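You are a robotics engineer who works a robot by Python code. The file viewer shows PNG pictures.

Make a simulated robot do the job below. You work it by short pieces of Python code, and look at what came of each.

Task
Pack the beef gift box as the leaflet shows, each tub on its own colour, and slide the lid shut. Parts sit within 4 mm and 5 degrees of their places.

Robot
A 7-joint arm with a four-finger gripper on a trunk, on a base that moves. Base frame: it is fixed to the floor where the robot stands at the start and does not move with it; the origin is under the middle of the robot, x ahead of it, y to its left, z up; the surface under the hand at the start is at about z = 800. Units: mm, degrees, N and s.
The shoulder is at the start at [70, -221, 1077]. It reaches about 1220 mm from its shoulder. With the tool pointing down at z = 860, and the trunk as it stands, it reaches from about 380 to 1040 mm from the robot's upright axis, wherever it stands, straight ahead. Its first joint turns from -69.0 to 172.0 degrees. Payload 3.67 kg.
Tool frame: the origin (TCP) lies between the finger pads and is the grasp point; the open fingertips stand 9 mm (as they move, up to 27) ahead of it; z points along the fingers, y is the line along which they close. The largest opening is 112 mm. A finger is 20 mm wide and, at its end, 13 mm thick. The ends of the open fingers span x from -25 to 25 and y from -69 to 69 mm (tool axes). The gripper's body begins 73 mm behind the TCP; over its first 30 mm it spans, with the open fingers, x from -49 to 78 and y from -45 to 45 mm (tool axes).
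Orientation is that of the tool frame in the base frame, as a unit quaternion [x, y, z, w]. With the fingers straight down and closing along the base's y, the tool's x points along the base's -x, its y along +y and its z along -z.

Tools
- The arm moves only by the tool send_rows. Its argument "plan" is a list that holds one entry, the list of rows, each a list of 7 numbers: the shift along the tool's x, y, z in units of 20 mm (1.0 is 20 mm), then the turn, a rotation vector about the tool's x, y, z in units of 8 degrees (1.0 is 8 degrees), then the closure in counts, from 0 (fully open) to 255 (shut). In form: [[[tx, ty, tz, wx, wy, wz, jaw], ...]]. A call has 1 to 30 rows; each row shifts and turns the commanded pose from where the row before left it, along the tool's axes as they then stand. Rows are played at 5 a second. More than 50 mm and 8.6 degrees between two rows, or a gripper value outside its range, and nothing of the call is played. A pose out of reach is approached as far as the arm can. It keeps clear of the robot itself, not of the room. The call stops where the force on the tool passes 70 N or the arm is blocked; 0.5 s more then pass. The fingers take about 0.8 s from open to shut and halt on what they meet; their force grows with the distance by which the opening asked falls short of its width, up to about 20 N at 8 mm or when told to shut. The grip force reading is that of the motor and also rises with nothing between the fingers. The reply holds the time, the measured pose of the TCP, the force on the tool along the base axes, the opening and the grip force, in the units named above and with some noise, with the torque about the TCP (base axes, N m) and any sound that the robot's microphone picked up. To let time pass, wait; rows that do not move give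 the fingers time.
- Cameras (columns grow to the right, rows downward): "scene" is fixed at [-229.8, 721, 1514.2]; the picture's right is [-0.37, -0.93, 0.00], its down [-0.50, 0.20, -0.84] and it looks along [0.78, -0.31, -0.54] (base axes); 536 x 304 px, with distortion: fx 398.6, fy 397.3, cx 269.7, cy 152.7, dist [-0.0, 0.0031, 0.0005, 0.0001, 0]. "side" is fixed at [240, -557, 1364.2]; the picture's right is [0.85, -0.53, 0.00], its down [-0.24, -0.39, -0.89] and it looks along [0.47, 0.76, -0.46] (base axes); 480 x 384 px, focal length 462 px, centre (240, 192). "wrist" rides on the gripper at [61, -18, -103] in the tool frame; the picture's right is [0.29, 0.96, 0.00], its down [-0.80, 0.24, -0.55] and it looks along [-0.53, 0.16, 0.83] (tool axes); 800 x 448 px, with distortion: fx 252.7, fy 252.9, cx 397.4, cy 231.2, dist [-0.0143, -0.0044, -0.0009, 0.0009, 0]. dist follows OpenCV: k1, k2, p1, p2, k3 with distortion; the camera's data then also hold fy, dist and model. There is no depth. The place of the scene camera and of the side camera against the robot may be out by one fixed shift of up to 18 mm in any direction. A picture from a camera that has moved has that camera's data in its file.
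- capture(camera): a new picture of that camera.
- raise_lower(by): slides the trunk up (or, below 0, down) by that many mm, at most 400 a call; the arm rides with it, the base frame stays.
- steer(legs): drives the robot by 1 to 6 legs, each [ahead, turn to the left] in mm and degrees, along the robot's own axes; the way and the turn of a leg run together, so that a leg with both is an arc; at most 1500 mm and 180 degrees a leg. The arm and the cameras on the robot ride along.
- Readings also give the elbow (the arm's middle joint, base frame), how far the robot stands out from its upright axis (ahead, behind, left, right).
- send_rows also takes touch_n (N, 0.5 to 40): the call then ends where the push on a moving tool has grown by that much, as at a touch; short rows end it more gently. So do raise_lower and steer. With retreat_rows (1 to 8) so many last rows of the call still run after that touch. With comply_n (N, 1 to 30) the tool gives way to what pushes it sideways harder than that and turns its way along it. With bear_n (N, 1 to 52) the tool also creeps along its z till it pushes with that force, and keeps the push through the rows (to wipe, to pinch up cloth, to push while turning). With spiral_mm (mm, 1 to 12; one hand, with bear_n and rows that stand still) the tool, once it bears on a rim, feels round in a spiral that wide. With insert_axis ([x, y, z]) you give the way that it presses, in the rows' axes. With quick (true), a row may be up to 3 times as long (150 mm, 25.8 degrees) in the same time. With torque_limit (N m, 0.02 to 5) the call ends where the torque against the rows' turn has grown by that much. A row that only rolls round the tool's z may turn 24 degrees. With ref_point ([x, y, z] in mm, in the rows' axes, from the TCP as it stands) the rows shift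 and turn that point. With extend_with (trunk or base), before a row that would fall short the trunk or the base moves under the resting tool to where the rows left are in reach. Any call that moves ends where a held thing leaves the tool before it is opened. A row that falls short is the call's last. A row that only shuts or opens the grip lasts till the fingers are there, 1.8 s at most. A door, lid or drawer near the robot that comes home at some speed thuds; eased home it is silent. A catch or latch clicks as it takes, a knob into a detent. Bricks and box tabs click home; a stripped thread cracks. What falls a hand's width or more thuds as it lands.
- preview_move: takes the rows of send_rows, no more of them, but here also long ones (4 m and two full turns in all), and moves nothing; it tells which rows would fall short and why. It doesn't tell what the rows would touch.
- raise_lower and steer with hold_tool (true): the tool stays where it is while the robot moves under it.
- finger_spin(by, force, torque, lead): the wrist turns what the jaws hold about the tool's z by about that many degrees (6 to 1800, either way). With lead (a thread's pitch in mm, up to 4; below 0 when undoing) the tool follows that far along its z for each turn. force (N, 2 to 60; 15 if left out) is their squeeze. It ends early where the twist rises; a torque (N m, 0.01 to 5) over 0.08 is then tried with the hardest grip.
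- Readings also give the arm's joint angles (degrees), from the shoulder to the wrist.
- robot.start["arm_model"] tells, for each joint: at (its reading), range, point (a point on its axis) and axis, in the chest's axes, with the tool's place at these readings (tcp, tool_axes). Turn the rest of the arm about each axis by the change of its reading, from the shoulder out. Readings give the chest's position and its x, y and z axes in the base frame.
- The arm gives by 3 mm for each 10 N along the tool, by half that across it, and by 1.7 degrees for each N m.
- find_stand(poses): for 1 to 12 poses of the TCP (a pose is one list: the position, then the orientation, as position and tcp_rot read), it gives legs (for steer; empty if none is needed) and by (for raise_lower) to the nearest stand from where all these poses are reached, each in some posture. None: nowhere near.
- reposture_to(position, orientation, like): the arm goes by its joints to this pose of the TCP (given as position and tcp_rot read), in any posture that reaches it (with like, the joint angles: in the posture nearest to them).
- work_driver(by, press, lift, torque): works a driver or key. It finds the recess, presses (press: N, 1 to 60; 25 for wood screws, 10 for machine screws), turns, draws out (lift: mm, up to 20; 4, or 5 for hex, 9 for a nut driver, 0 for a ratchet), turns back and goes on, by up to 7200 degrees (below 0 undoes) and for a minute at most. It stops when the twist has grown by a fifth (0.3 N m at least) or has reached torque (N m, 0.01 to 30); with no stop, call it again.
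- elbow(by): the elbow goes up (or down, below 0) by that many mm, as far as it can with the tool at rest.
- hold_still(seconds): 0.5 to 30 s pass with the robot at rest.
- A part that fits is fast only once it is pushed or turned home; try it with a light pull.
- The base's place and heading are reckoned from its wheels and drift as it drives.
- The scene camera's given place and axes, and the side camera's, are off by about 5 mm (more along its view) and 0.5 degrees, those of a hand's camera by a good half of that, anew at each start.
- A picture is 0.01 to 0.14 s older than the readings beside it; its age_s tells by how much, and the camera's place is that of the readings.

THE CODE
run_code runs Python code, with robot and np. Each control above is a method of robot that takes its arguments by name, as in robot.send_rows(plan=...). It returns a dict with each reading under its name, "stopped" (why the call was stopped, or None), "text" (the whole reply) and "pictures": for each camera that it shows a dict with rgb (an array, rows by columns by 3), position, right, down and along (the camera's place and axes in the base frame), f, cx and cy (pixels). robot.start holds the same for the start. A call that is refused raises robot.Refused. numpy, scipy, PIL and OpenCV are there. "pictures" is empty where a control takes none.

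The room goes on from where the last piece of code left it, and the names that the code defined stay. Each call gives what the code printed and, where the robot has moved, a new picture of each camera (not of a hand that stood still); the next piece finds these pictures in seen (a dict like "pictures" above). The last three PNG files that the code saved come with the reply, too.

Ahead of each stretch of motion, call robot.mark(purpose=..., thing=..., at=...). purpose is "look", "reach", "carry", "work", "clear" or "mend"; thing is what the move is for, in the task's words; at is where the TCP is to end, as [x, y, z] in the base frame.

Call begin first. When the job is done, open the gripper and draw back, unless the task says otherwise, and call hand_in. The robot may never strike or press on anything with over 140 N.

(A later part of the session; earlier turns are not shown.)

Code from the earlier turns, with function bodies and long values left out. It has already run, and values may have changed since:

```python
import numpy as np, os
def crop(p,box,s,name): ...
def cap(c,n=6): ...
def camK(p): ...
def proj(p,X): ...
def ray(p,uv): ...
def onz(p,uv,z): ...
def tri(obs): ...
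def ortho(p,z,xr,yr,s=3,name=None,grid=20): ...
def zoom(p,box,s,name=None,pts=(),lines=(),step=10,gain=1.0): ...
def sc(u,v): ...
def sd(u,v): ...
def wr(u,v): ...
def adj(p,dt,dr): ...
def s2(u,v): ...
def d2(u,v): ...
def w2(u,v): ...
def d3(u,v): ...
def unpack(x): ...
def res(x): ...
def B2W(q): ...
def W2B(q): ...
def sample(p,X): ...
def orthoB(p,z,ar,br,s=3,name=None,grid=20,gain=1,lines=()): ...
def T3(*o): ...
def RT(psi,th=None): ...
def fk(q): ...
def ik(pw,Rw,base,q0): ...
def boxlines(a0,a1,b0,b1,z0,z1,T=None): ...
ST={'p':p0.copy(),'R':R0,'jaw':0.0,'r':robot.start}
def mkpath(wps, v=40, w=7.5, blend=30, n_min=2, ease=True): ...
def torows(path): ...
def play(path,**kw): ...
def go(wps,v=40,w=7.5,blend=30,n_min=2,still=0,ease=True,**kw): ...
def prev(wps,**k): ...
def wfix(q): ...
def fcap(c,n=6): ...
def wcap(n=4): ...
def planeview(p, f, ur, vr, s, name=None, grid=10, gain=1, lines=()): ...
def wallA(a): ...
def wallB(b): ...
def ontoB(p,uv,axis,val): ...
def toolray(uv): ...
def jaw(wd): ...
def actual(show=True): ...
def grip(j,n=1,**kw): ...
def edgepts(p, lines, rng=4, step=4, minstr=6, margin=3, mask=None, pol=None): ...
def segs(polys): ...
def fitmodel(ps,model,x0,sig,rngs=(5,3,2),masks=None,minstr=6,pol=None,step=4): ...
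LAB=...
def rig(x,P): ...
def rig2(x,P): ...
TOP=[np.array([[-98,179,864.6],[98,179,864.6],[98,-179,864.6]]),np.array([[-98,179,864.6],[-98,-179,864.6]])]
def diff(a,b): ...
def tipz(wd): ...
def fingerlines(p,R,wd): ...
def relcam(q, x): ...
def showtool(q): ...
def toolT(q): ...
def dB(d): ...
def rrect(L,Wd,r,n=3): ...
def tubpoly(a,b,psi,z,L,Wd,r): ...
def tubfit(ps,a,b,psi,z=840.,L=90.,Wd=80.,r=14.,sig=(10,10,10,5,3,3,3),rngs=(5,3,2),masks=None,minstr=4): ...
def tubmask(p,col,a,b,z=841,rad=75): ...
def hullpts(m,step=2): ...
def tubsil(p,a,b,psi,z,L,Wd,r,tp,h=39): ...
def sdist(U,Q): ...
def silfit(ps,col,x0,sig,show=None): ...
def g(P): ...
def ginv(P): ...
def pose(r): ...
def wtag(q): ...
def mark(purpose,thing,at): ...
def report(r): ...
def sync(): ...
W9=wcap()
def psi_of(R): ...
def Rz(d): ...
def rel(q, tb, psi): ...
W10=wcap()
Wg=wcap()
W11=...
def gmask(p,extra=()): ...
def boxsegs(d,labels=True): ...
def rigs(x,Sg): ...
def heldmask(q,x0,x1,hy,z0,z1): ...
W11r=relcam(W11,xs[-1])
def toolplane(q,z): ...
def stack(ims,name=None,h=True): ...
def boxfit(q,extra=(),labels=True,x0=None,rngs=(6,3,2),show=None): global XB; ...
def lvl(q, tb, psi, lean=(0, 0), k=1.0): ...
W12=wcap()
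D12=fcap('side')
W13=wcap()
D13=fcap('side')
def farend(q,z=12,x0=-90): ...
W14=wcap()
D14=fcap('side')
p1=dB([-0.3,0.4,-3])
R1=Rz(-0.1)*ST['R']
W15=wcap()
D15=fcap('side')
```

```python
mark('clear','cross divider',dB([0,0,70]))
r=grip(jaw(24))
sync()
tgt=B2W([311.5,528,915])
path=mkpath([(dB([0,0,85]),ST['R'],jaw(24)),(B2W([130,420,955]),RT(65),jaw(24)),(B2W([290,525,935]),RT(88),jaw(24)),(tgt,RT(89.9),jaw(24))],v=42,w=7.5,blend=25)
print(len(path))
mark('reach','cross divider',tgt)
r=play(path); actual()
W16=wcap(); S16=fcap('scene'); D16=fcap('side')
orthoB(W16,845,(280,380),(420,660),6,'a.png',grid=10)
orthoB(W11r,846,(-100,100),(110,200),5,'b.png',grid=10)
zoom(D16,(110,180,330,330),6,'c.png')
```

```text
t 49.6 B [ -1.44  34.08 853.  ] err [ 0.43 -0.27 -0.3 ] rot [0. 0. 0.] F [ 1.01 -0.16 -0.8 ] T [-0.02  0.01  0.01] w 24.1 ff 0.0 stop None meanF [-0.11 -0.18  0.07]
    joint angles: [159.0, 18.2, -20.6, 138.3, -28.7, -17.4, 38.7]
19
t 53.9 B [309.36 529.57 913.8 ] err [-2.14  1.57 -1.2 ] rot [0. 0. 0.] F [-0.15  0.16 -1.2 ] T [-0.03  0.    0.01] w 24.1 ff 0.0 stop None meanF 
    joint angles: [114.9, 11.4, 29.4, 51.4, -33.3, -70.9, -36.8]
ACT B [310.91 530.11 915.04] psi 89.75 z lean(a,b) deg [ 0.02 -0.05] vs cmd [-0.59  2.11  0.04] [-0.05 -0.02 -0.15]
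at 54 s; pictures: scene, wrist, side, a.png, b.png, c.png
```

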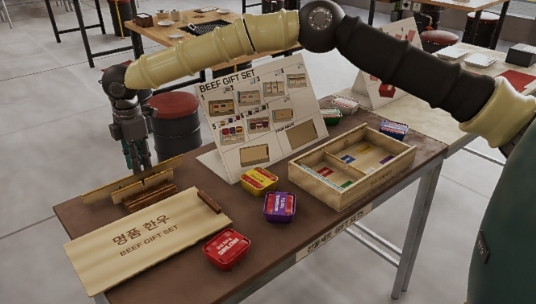

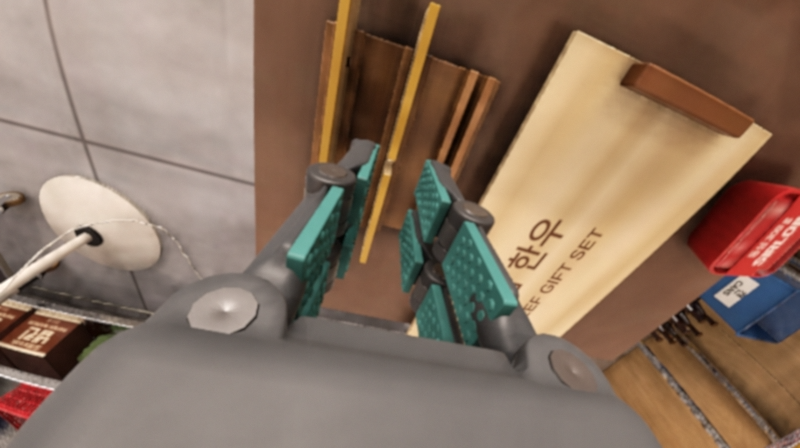

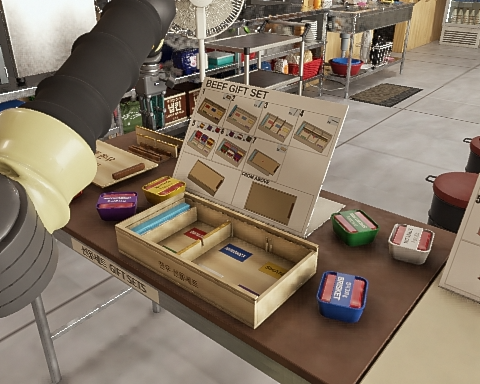

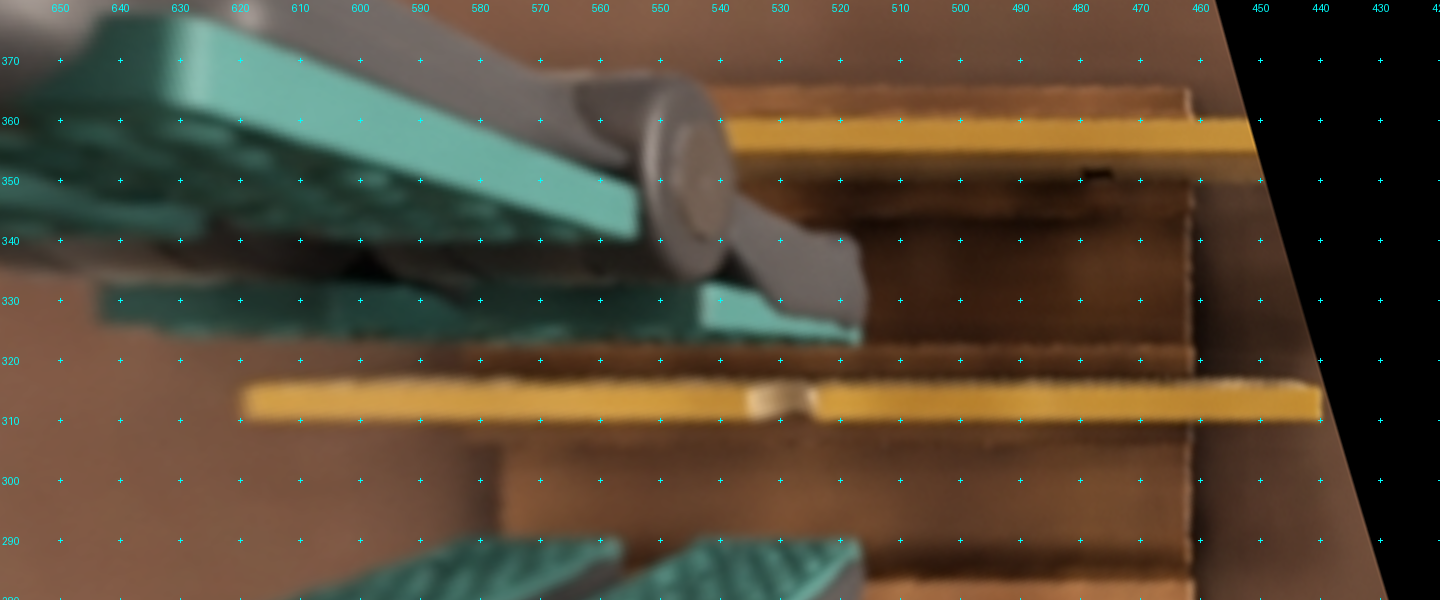

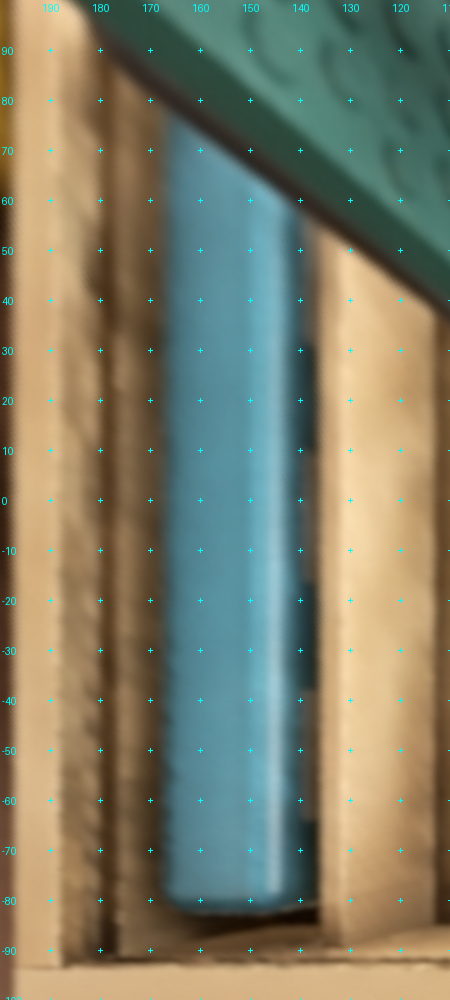

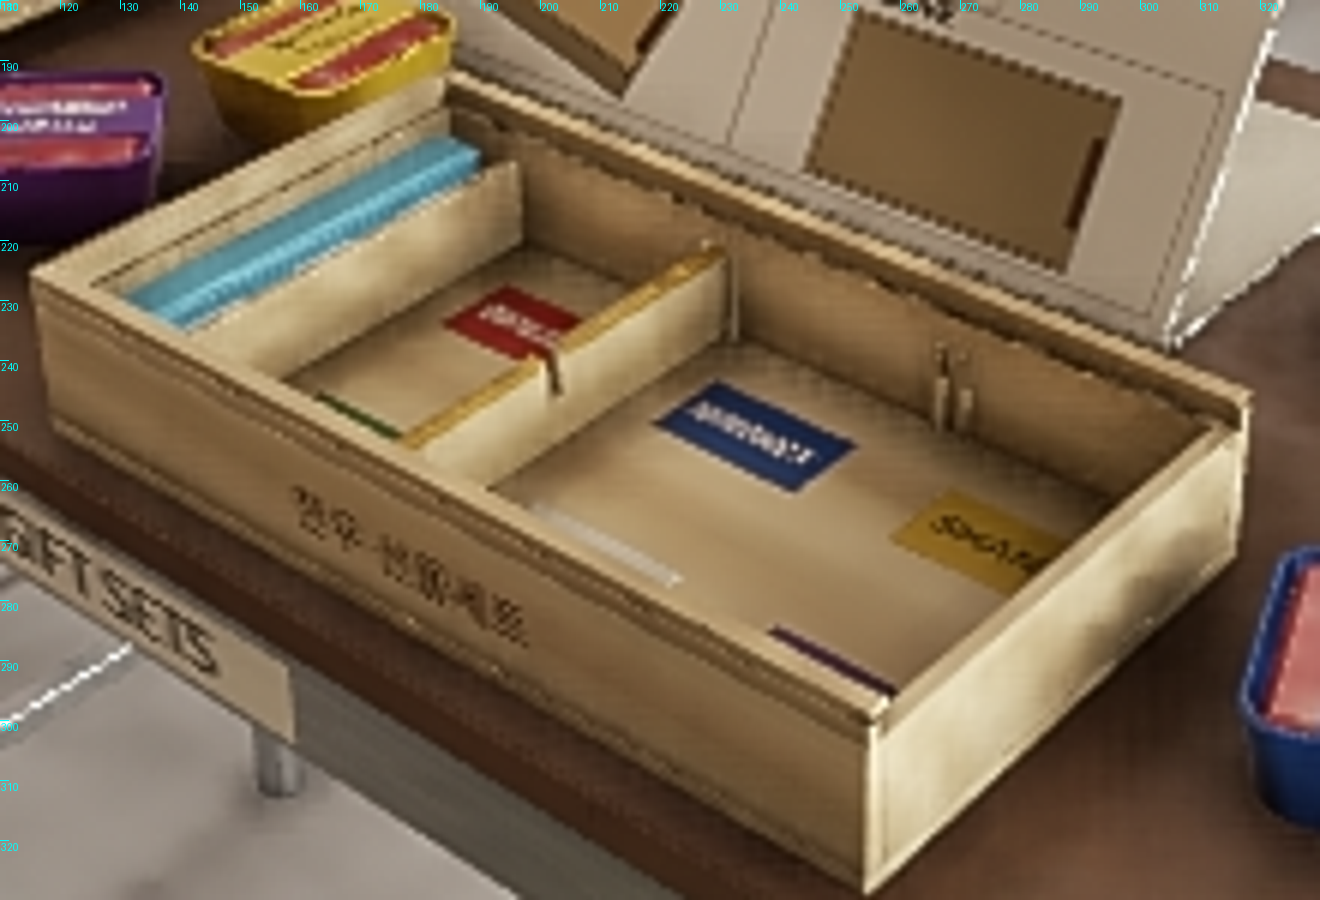

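```python
tp,tR=rel(W16,[313,530.3,856],89.95)
mark('reach','cross divider',tp)
r=go([(tp+[0,0,35],tR,jaw(22)),(tp,tR,jaw(22))],v=10,blend=8,touch_n=5); actual()
W17=wcap()
stack([planeview(q,toolplane(q,11),(-100,90),(-12,12),8,grid=10) for q in (W10,W17)],'a.png',h=False)
```

```text
t 56.8 B [312.1  528.33 854.1 ] err [-1.49  0.14 -1.86] rot [-0.09 -0.07 -0.19] F [ 0.49 -0.4   0.8 ] T [0.01 0.03 0.01] w 22.3 ff 0.2 stop None meanF 
    joint angles: [111.3, 11.7, 29.6, 51.6, -34.7, -67.4, -36.4]
ACT B [315.81 529.03 856.55] psi 89.82 z lean(a,b) deg [ 0.2  -0.08] vs cmd [2.22 0.84 0.6 ] [-0.08 -0.2  -0.28]
at 57 s; pictures: scene, wrist, side, a.png
```

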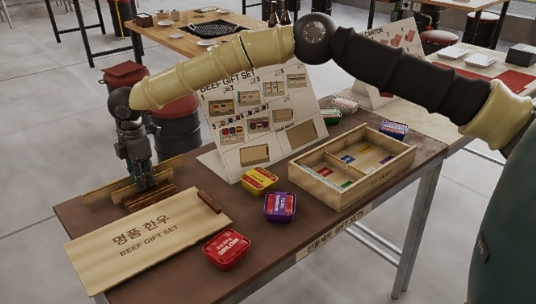

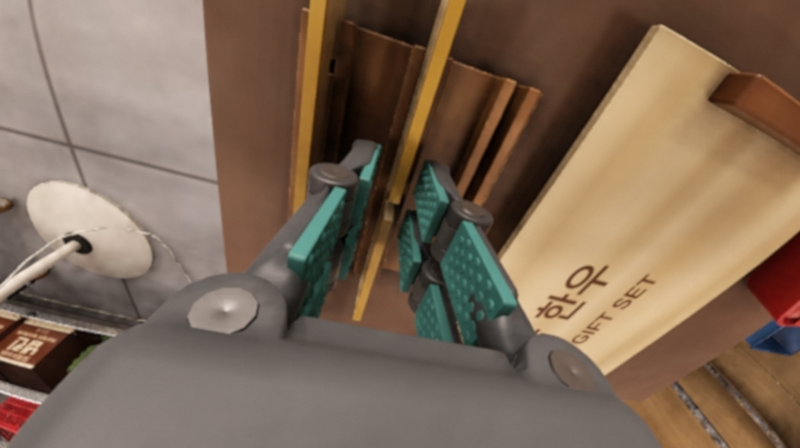

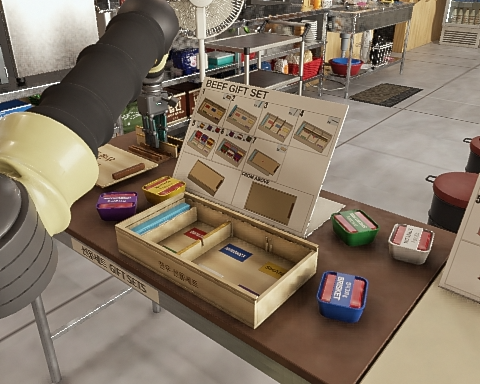

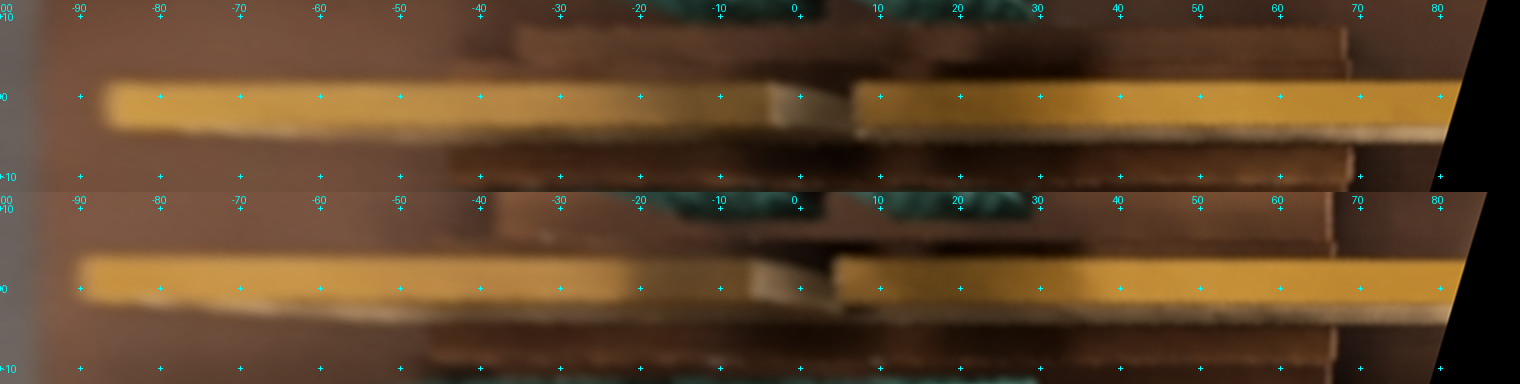

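```python
r=play([(dB([-0.9,0.5,0]),ST['R'],jaw(10)),(dB([-0.9,0.5,0]),ST['R'],255.)])
Wg2=wcap(); actual()
if r['width']>2.5:
    tgt=B2W([-1.5,-70.5,919])
    mark('carry','cross divider',tgt)
    r=go([(dB([0,0,62]),ST['R'],255),(B2W([135,425,950]),RT(65),255),(B2W([0,-25,945]),RT(4),255),(tgt,RT(0.2),255)],v=38,w=7,blend=20,still=1)
    actual()
    W18=wcap(); D18=fcap('side')
    W18r=boxfit(W18,[heldmask(W18,-90,90,3,11,47)],show='b.png')
    stack([planeview(q,toolplane(q,11),(-100,90),(-12,12),8,grid=10) for q in (Wg,W11,Wg2,W18)],'a.png',h=False)
    orthoB(W18r,844,(-100,100),(10,60),7,'c.png',grid=10)
```

```text
t 57.4 B [312.05 527.92 855.  ] err [-0.64 -0.77 -0.96] rot [-0.09 -0.07 -0.19] F [ 0.47 -0.18  0.  ] T [ 0.03 -0.   -0.01] w 5.2 ff 18.8 stop None meanF 
    joint angles: [111.5, 11.8, 29.5, 51.8, -34.7, -67.3, -36.3]
ACT B [313.81 527.67 856.39] psi 89.84 z lean(a,b) deg [ 0.1  -0.08] vs cmd [ 1.12 -1.02  0.43] [-0.08 -0.1  -0.26]
t 62.6 B [ -1.55 -69.84 919.1 ] err [-0.05  0.66  0.1 ] rot [-0.04 -0.23  0.03] F [ 0.71 -0.38  0.1 ] T [-0.04 -0.03  0.03] w 5.2 ff 18.0 stop None meanF 
    joint angles: [168.8, 13.2, -37.6, 139.1, -8.4, -24.0, 5.5]
ACT B [ -0.43 -70.01 920.09] psi 0.19 z lean(a,b) deg [0.17 0.02] vs cmd [1.07 0.49 1.09] [ 0.02 -0.17 -0.01]
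fit n 711 med 0.29 inl 0.9
box [-0.8   0.2  -0.14  0.03  0.18  0.28]
tool in box frame [ -0.26 -70.16 920.27] psi -0.09 lean [ 0.36 -0.02]
at 63 s; pictures: scene, wrist, side, b.png, a.png, c.png
```

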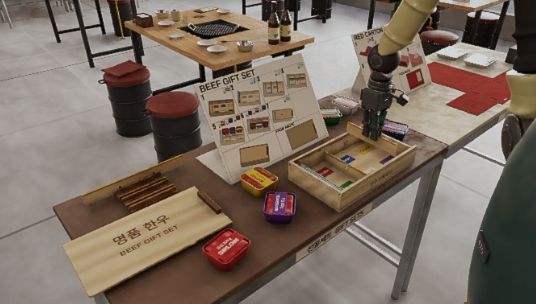

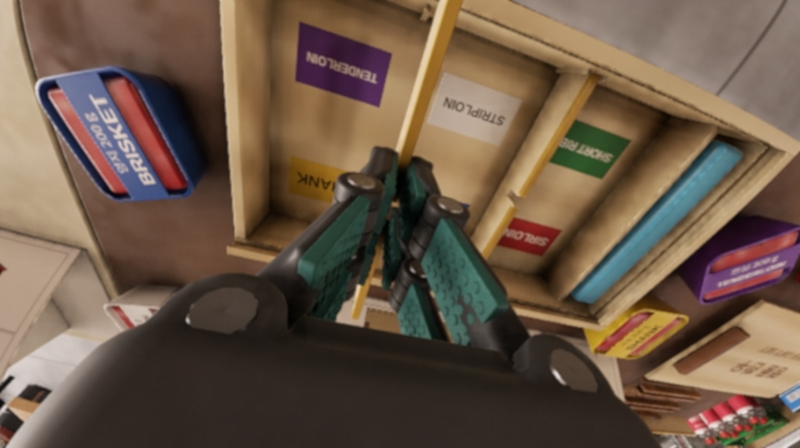

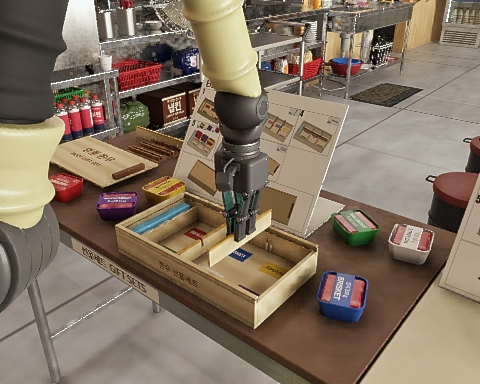

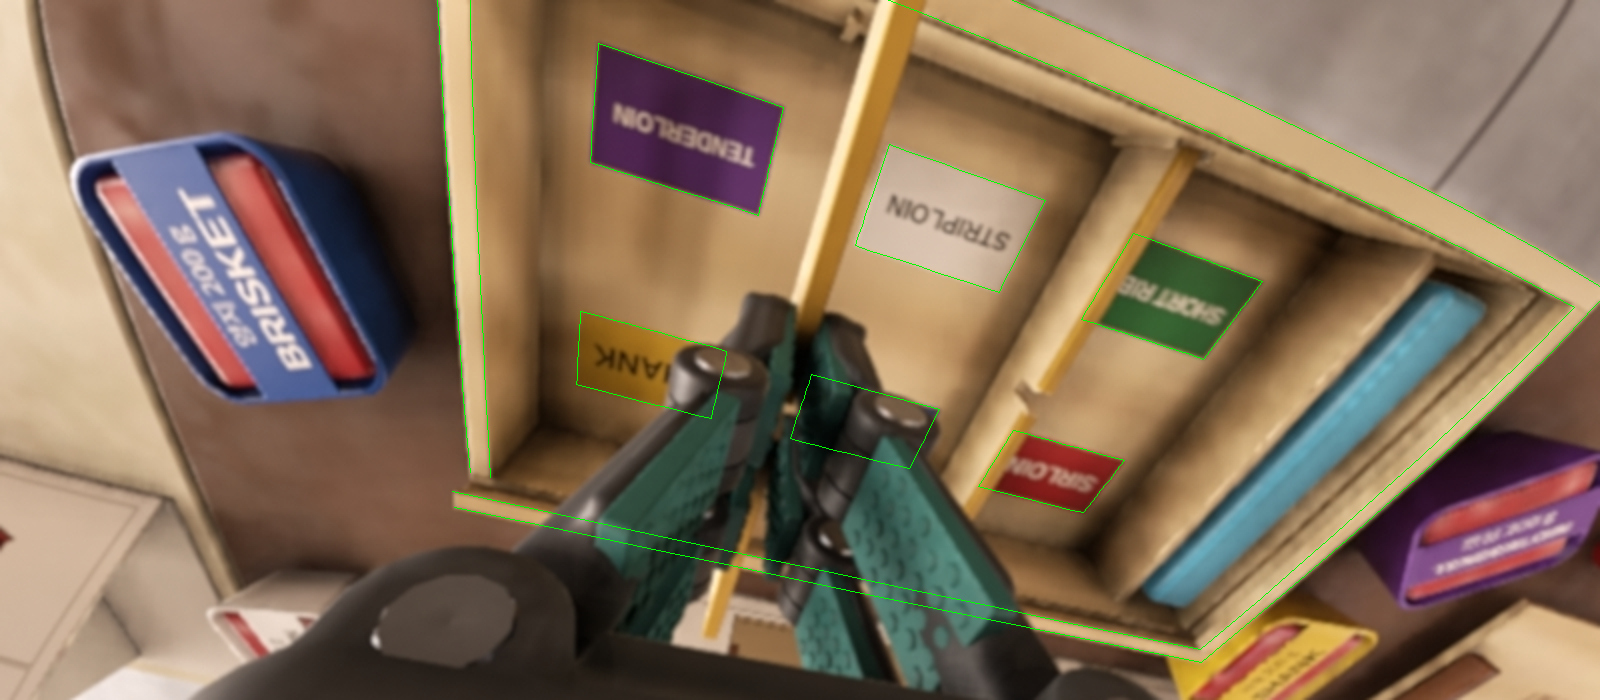

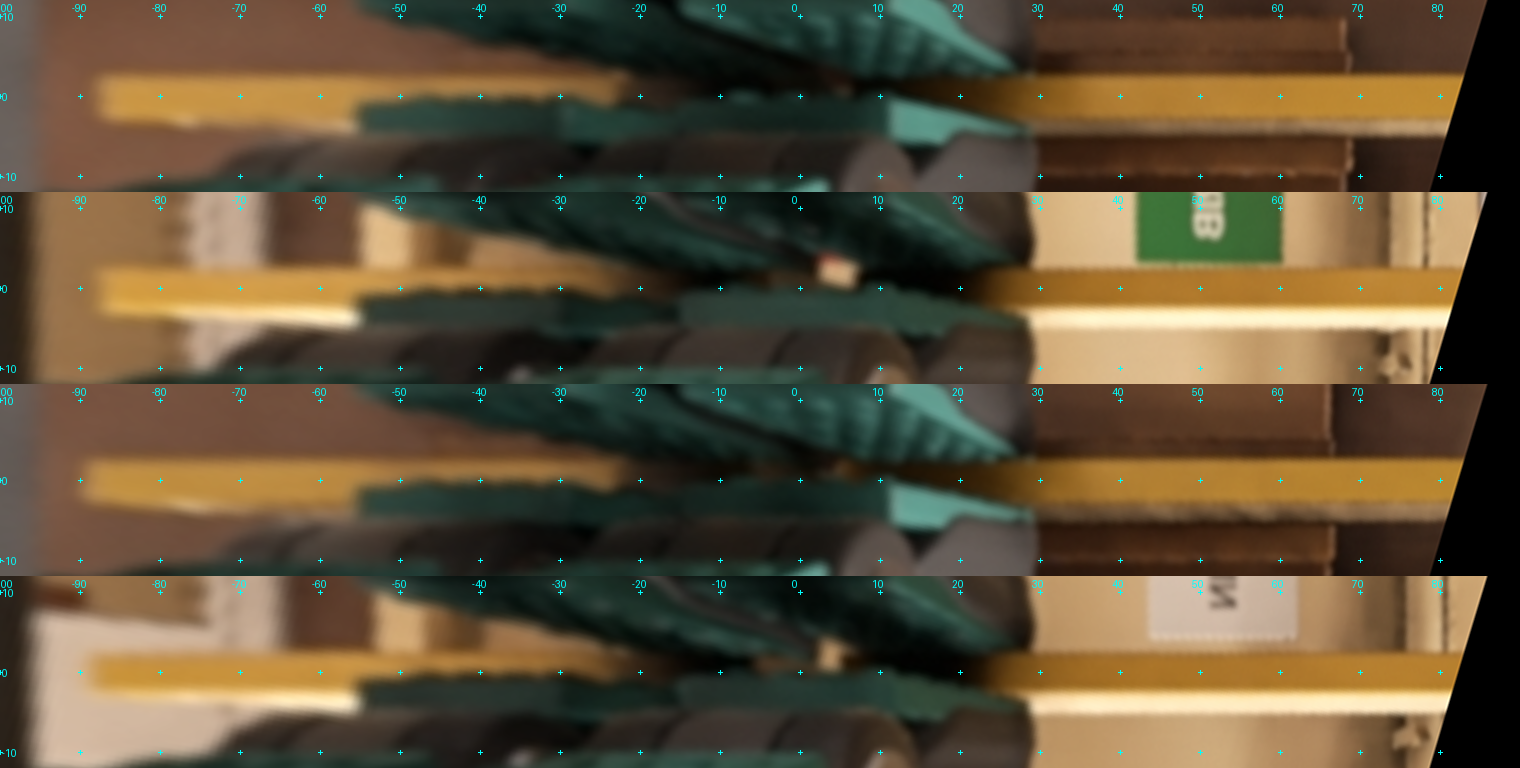

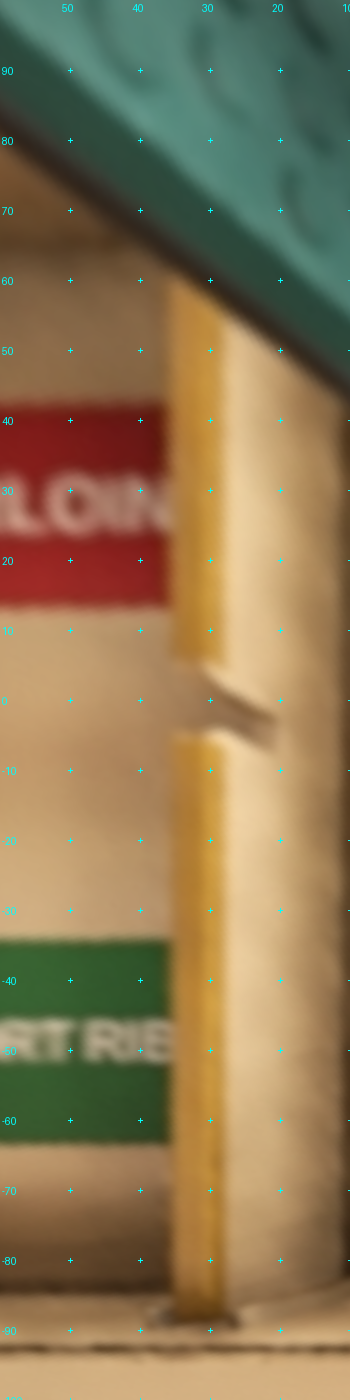

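```python
p1=dB([0.3,0.5,-4]); R1=ST['R']
mark('carry','cross divider',p1+[0,0,-62])
r=go([(p1,R1,255),(p1+[0,0,-21],R1,255)],v=2.4,blend=0,ease=False,touch_n=2.5); actual()
W19=wcap(); W19r=boxfit(W19,[heldmask(W19,-90,90,3,11,47)])
D19=fcap('side'); zoom(D19,(195,200,295,280),10,'b.png')
```

```text
t 64.3 B [ -1.36 -69.05 908.4 ] err [-0.16  0.95 14.4 ] rot [ 0.07 -0.25  0.03] F [-1.88 -0.47  1.2 ] T [-0.01 -0.05  0.03] w 5.2 ff 18.7 stop stopped in row 6: the force on the tool changed by as much as was asked; the commanded pose now lies on the row's line, as far along as the tool got meanF 
    joint angles: [167.7, 13.9, -37.5, 139.2, -8.4, -22.6, 5.4] | stopped in row 6: the force on the tool changed by as much as was asked; the commanded pose now lies on the row's line, as far along as the tool got
ACT B [ -0.05 -70.03 910.4 ] psi 0.21 z lean(a,b) deg [0.25 0.1 ] vs cmd [ 1.31 -0.98  2.  ] [ 0.03 -0.01 -0.01]
fit n 722 med 0.28 inl 0.86
box [-0.51  0.17 -0.4   0.04  0.12  0.37]
tool in box frame [ -0.17 -70.15 910.85] psi -0.16 lean [0.37 0.06]
at 64 s; pictures: scene, wrist, side, b.png
```

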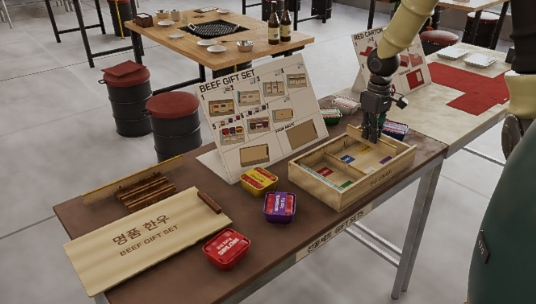

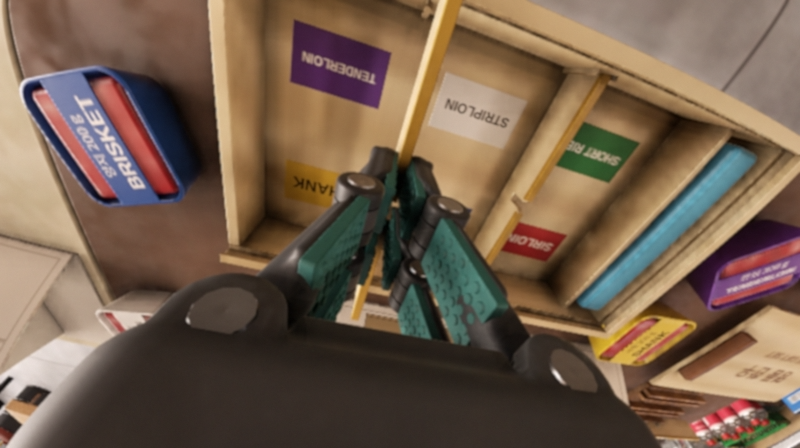

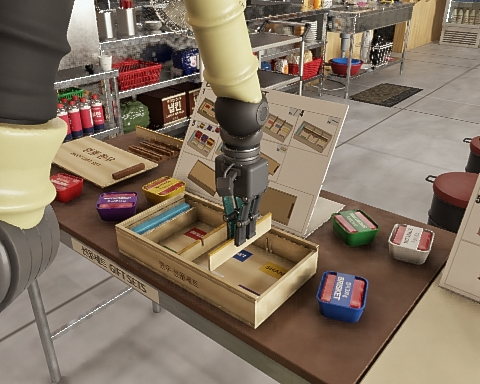

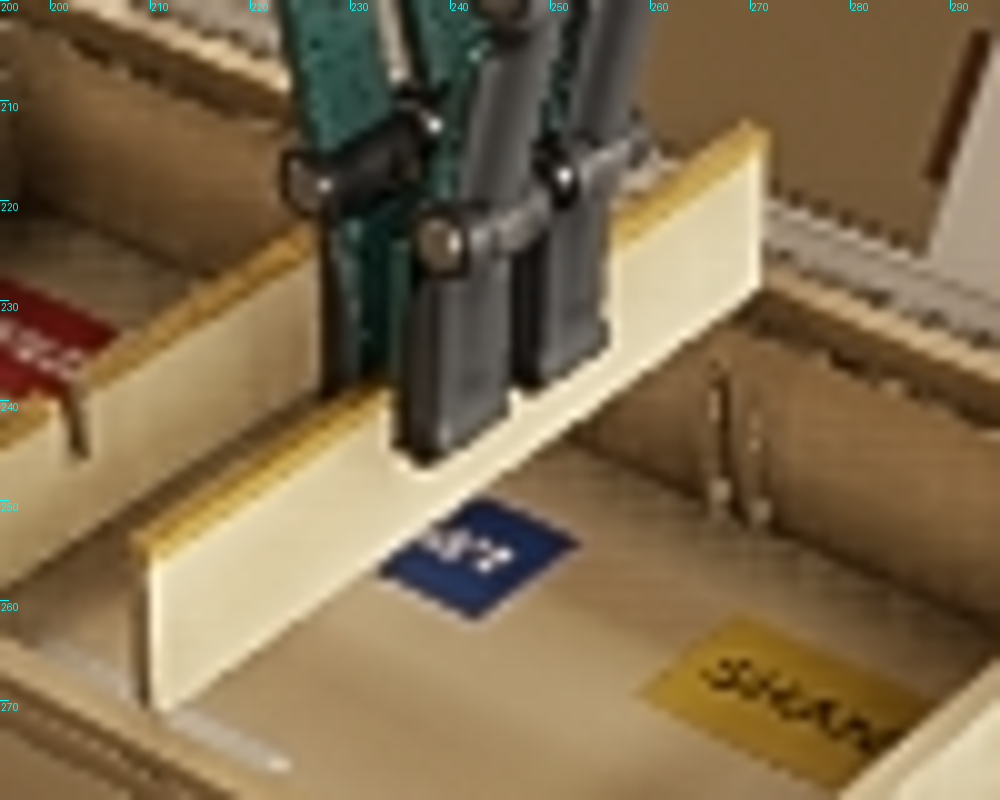

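```python
stack([zoom(q,(340,295,380,330),14) for q in (W18,W19)],'a.png')
stack([planeview(q,toolplane(q,11),(-100,90),(-12,12),8,grid=10) for q in (W18,W19)],'b.png',h=False)
print(farend(W18),farend(W19))
D19b=fcap('side'); S19=fcap('scene')
print(fitmodel([D19b],lambda x:segs([rig2(x,P) for P in LAB[:3]]+[rig2(x,P) for P in TOP]),[-4,-1,0],[5,5,2],rngs=(3,2,2),step=2),fitmodel([D16],lambda x:segs([rig2(x,P) for P in LAB[:3]]+[rig2(x,P) for P in TOP]),[-4,-1,0],[5,5,2],rngs=(3,2,2),step=2))
stack([diff(D19b,D18).crop((180,180,340,340)).resize((720,720)),diff(D18,D16).crop((180,180,340,340)).resize((720,720))],'c.png')
```

```text
-89.98827470686813 -90.78413978494665
fit n 196 med 0.08 inl 0.92
fit n 211 med 0.09 inl 0.97
[-3.53  0.44  0.39] [-4.04  0.33  0.33]
at 64 s; pictures: a.png, b.png, c.png
```

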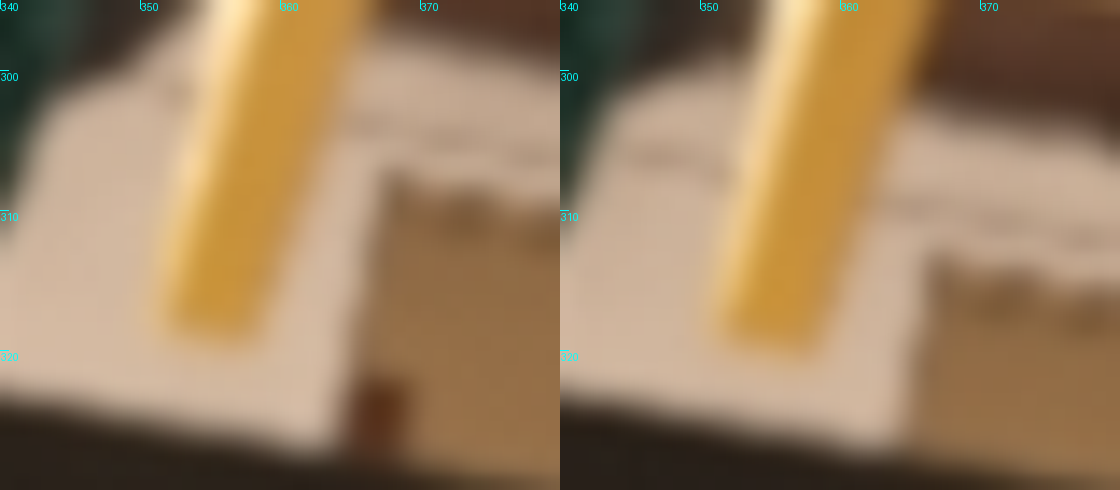

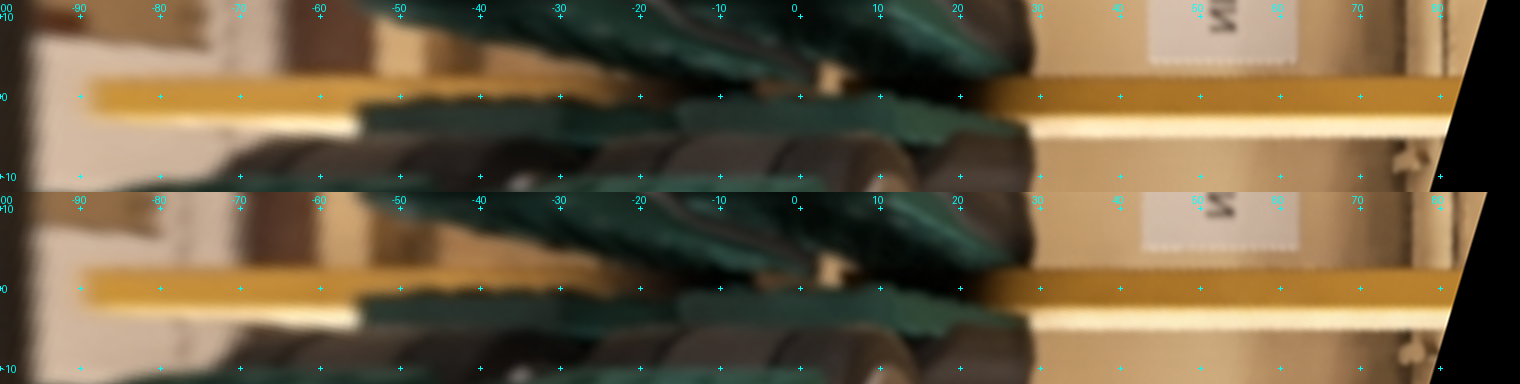

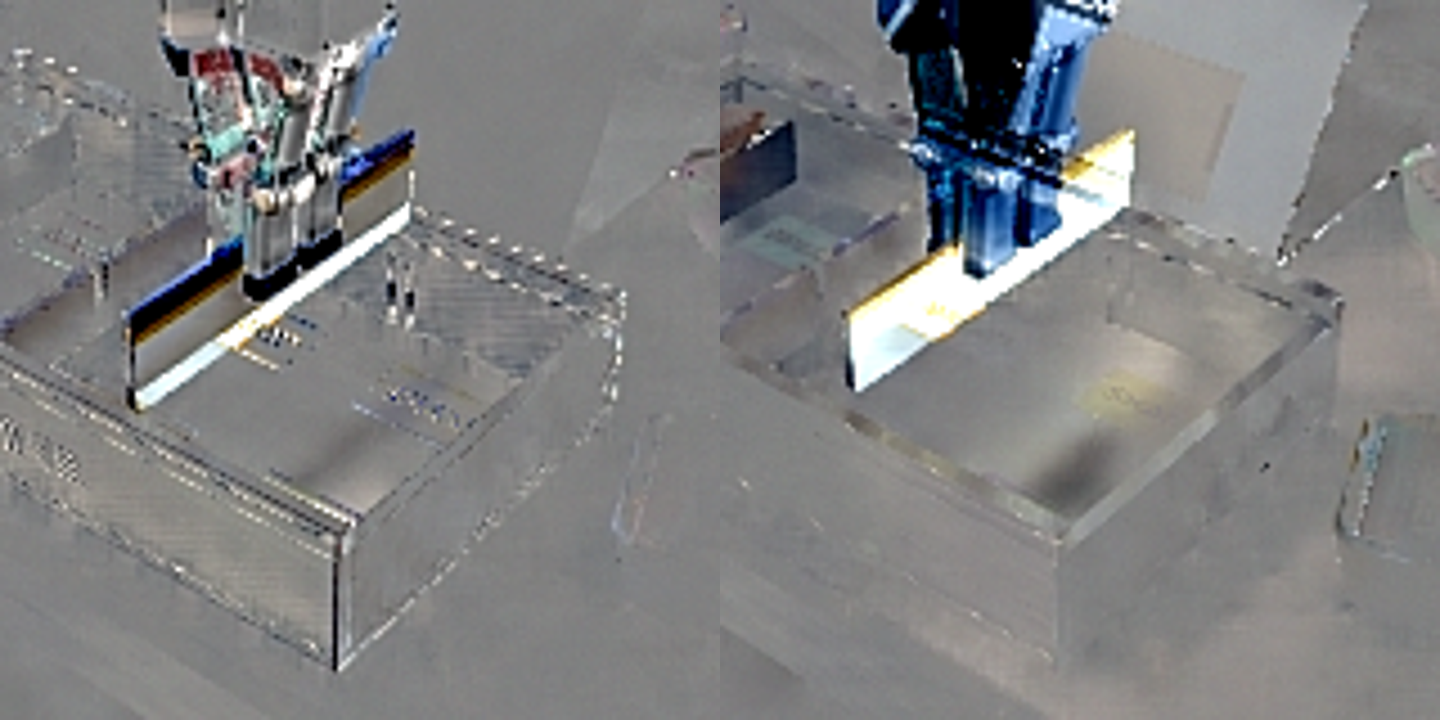

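```python
p1=dB([-0.6,0.7,-2]); R1=ST['R']
r=go([(p1,R1,255),(p1+[0,0,-57],R1,255)],v=2.8,blend=0,ease=False,touch_n=4); actual()
W20=wcap(); W20r=boxfit(W20,[heldmask(W20,-90,90,3,11,47)])
D20=fcap('side'); zoom(D20,(195,205,295,285),10,'b.png')
```

```text
t 69.4 B [ -1.93 -70.01 853.2 ] err [ 0.03 -1.66  3.8 ] rot [0.02 0.11 0.13] F [-0.89  0.76  2.1 ] T [ 0.02 -0.01  0.01] w 5.2 ff 18.4 stop stopped in row 22: the force on the tool changed by as much as was asked; the commanded pose now lies on the row's line, as far along as the tool got meanF 
    joint angles: [161.0, 17.8, -36.5, 139.7, -8.5, -14.6, 5.4] | stopped in row 22: the force on the tool changed by as much as was asked; the commanded pose now lies on the row's line, as far along as the tool got
ACT B [ -1.63 -69.61 853.81] psi 0.28 z lean(a,b) deg [0.18 0.06] vs cmd [0.3  0.41 0.61] [-0.04 -0.05 -0.08]
fit n 608 med 0.28 inl 0.75
box [-1.23  0.34 -1.21  0.07  0.06  0.38]
tool in box frame [ -0.89 -69.91 855.11] psi -0.10 lean [ 0.25 -0.01]
at 69 s; pictures: scene, wrist, side, b.png
```

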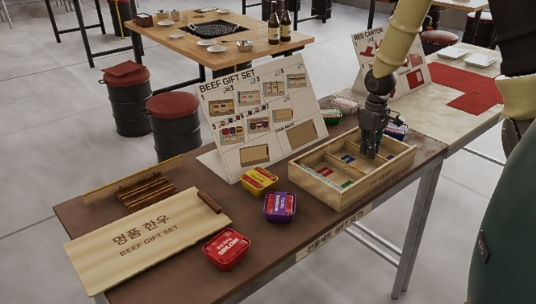

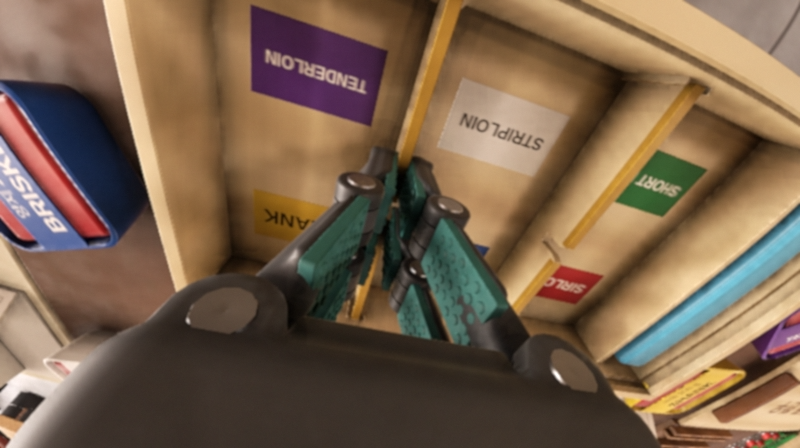

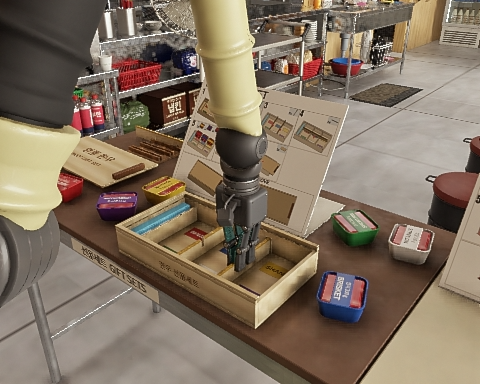

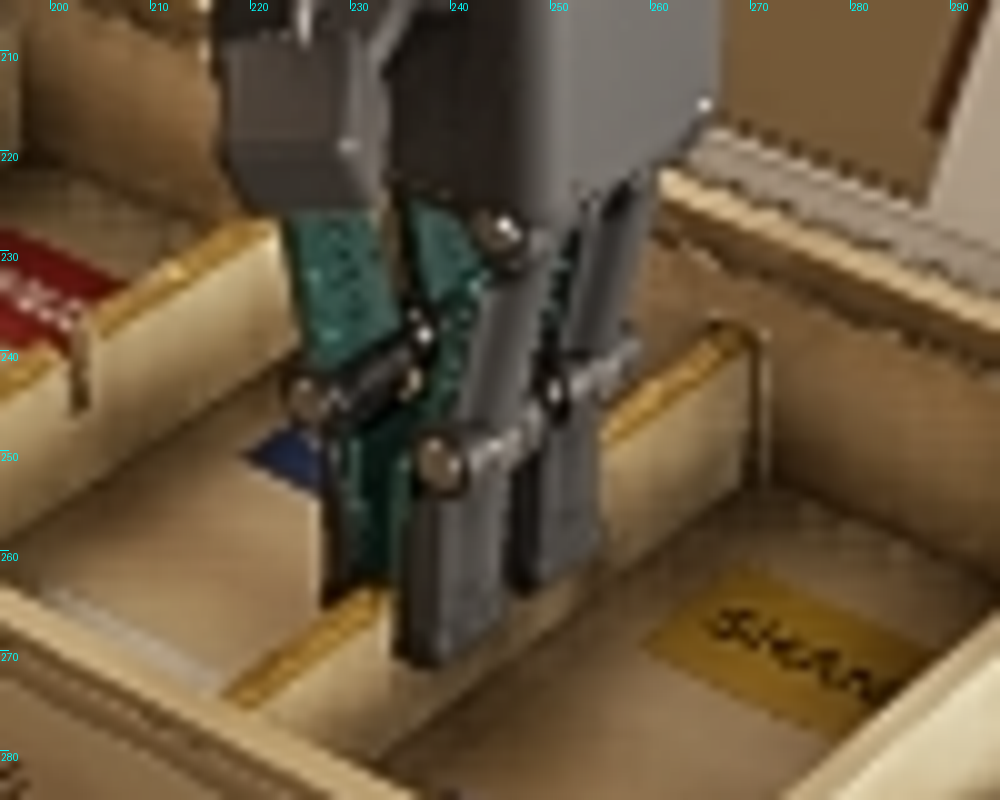

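```python
mark('clear','cross divider',dB([0,0,70]))
r=grip(jaw(24))
sync()
tgt=B2W([357.5,528,915])
path=mkpath([(dB([0,0,85]),ST['R'],jaw(24)),(B2W([135,420,955]),RT(65),jaw(24)),(B2W([335,525,935]),RT(88),jaw(24)),(tgt,RT(90),jaw(24))],v=42,w=7.5,blend=25)
print(len(path),robot.preview_move(plan=[torows(path)])['text'])
mark('reach','long divider',tgt)
r=play(path); actual()
W21=wcap(); S21=fcap('scene'); D21=fcap('side')
orthoB(W21,846,(330,385),(440,700),6,'a.png',grid=10)
stack([planeview(q,wallA(354.5),(700,420),(800,860),5) for q in (W9,W10,W16,W17)],'b.png',h=False)
stack([planeview(S21,wallA(352),(700,360),(790,860),4,gain=1.4),zoom(D21,(110,180,330,330),6)],'c.png',h=False)
```

```text
t 70.0 B [ -1.63 -70.34 852.8 ] err [ 0.3  -0.33 -0.4 ] rot [0. 0. 0.] F [ 0.02 -0.22  0.5 ] T [-0.01 -0.01 -0.02] w 23.9 ff 0.0 stop None meanF [-0.41 -0.02  0.85]
    joint angles: [161.0, 17.9, -36.5, 139.6, -8.6, -14.6, 5.4]
22 every row is in reach
t 74.9 B [358.   530.18 913.9 ] err [ 0.5   2.18 -1.1 ] rot [-0.16  0.03 -0.16] F [0.23 0.34 0.2 ] T [-0.02  0.02 -0.01] w 23.9 ff 0.1 stop None meanF 
    joint angles: [110.4, 5.6, 16.1, 36.9, -17.9, -75.2, -47.0]
ACT B [359.18 529.81 914.32] psi 89.67 z lean(a,b) deg [-0.02 -0.17] vs cmd [ 1.68  1.81 -0.68] [-0.17  0.02 -0.33]
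at 75 s; pictures: scene, wrist, side, a.png, b.png, c.png
```

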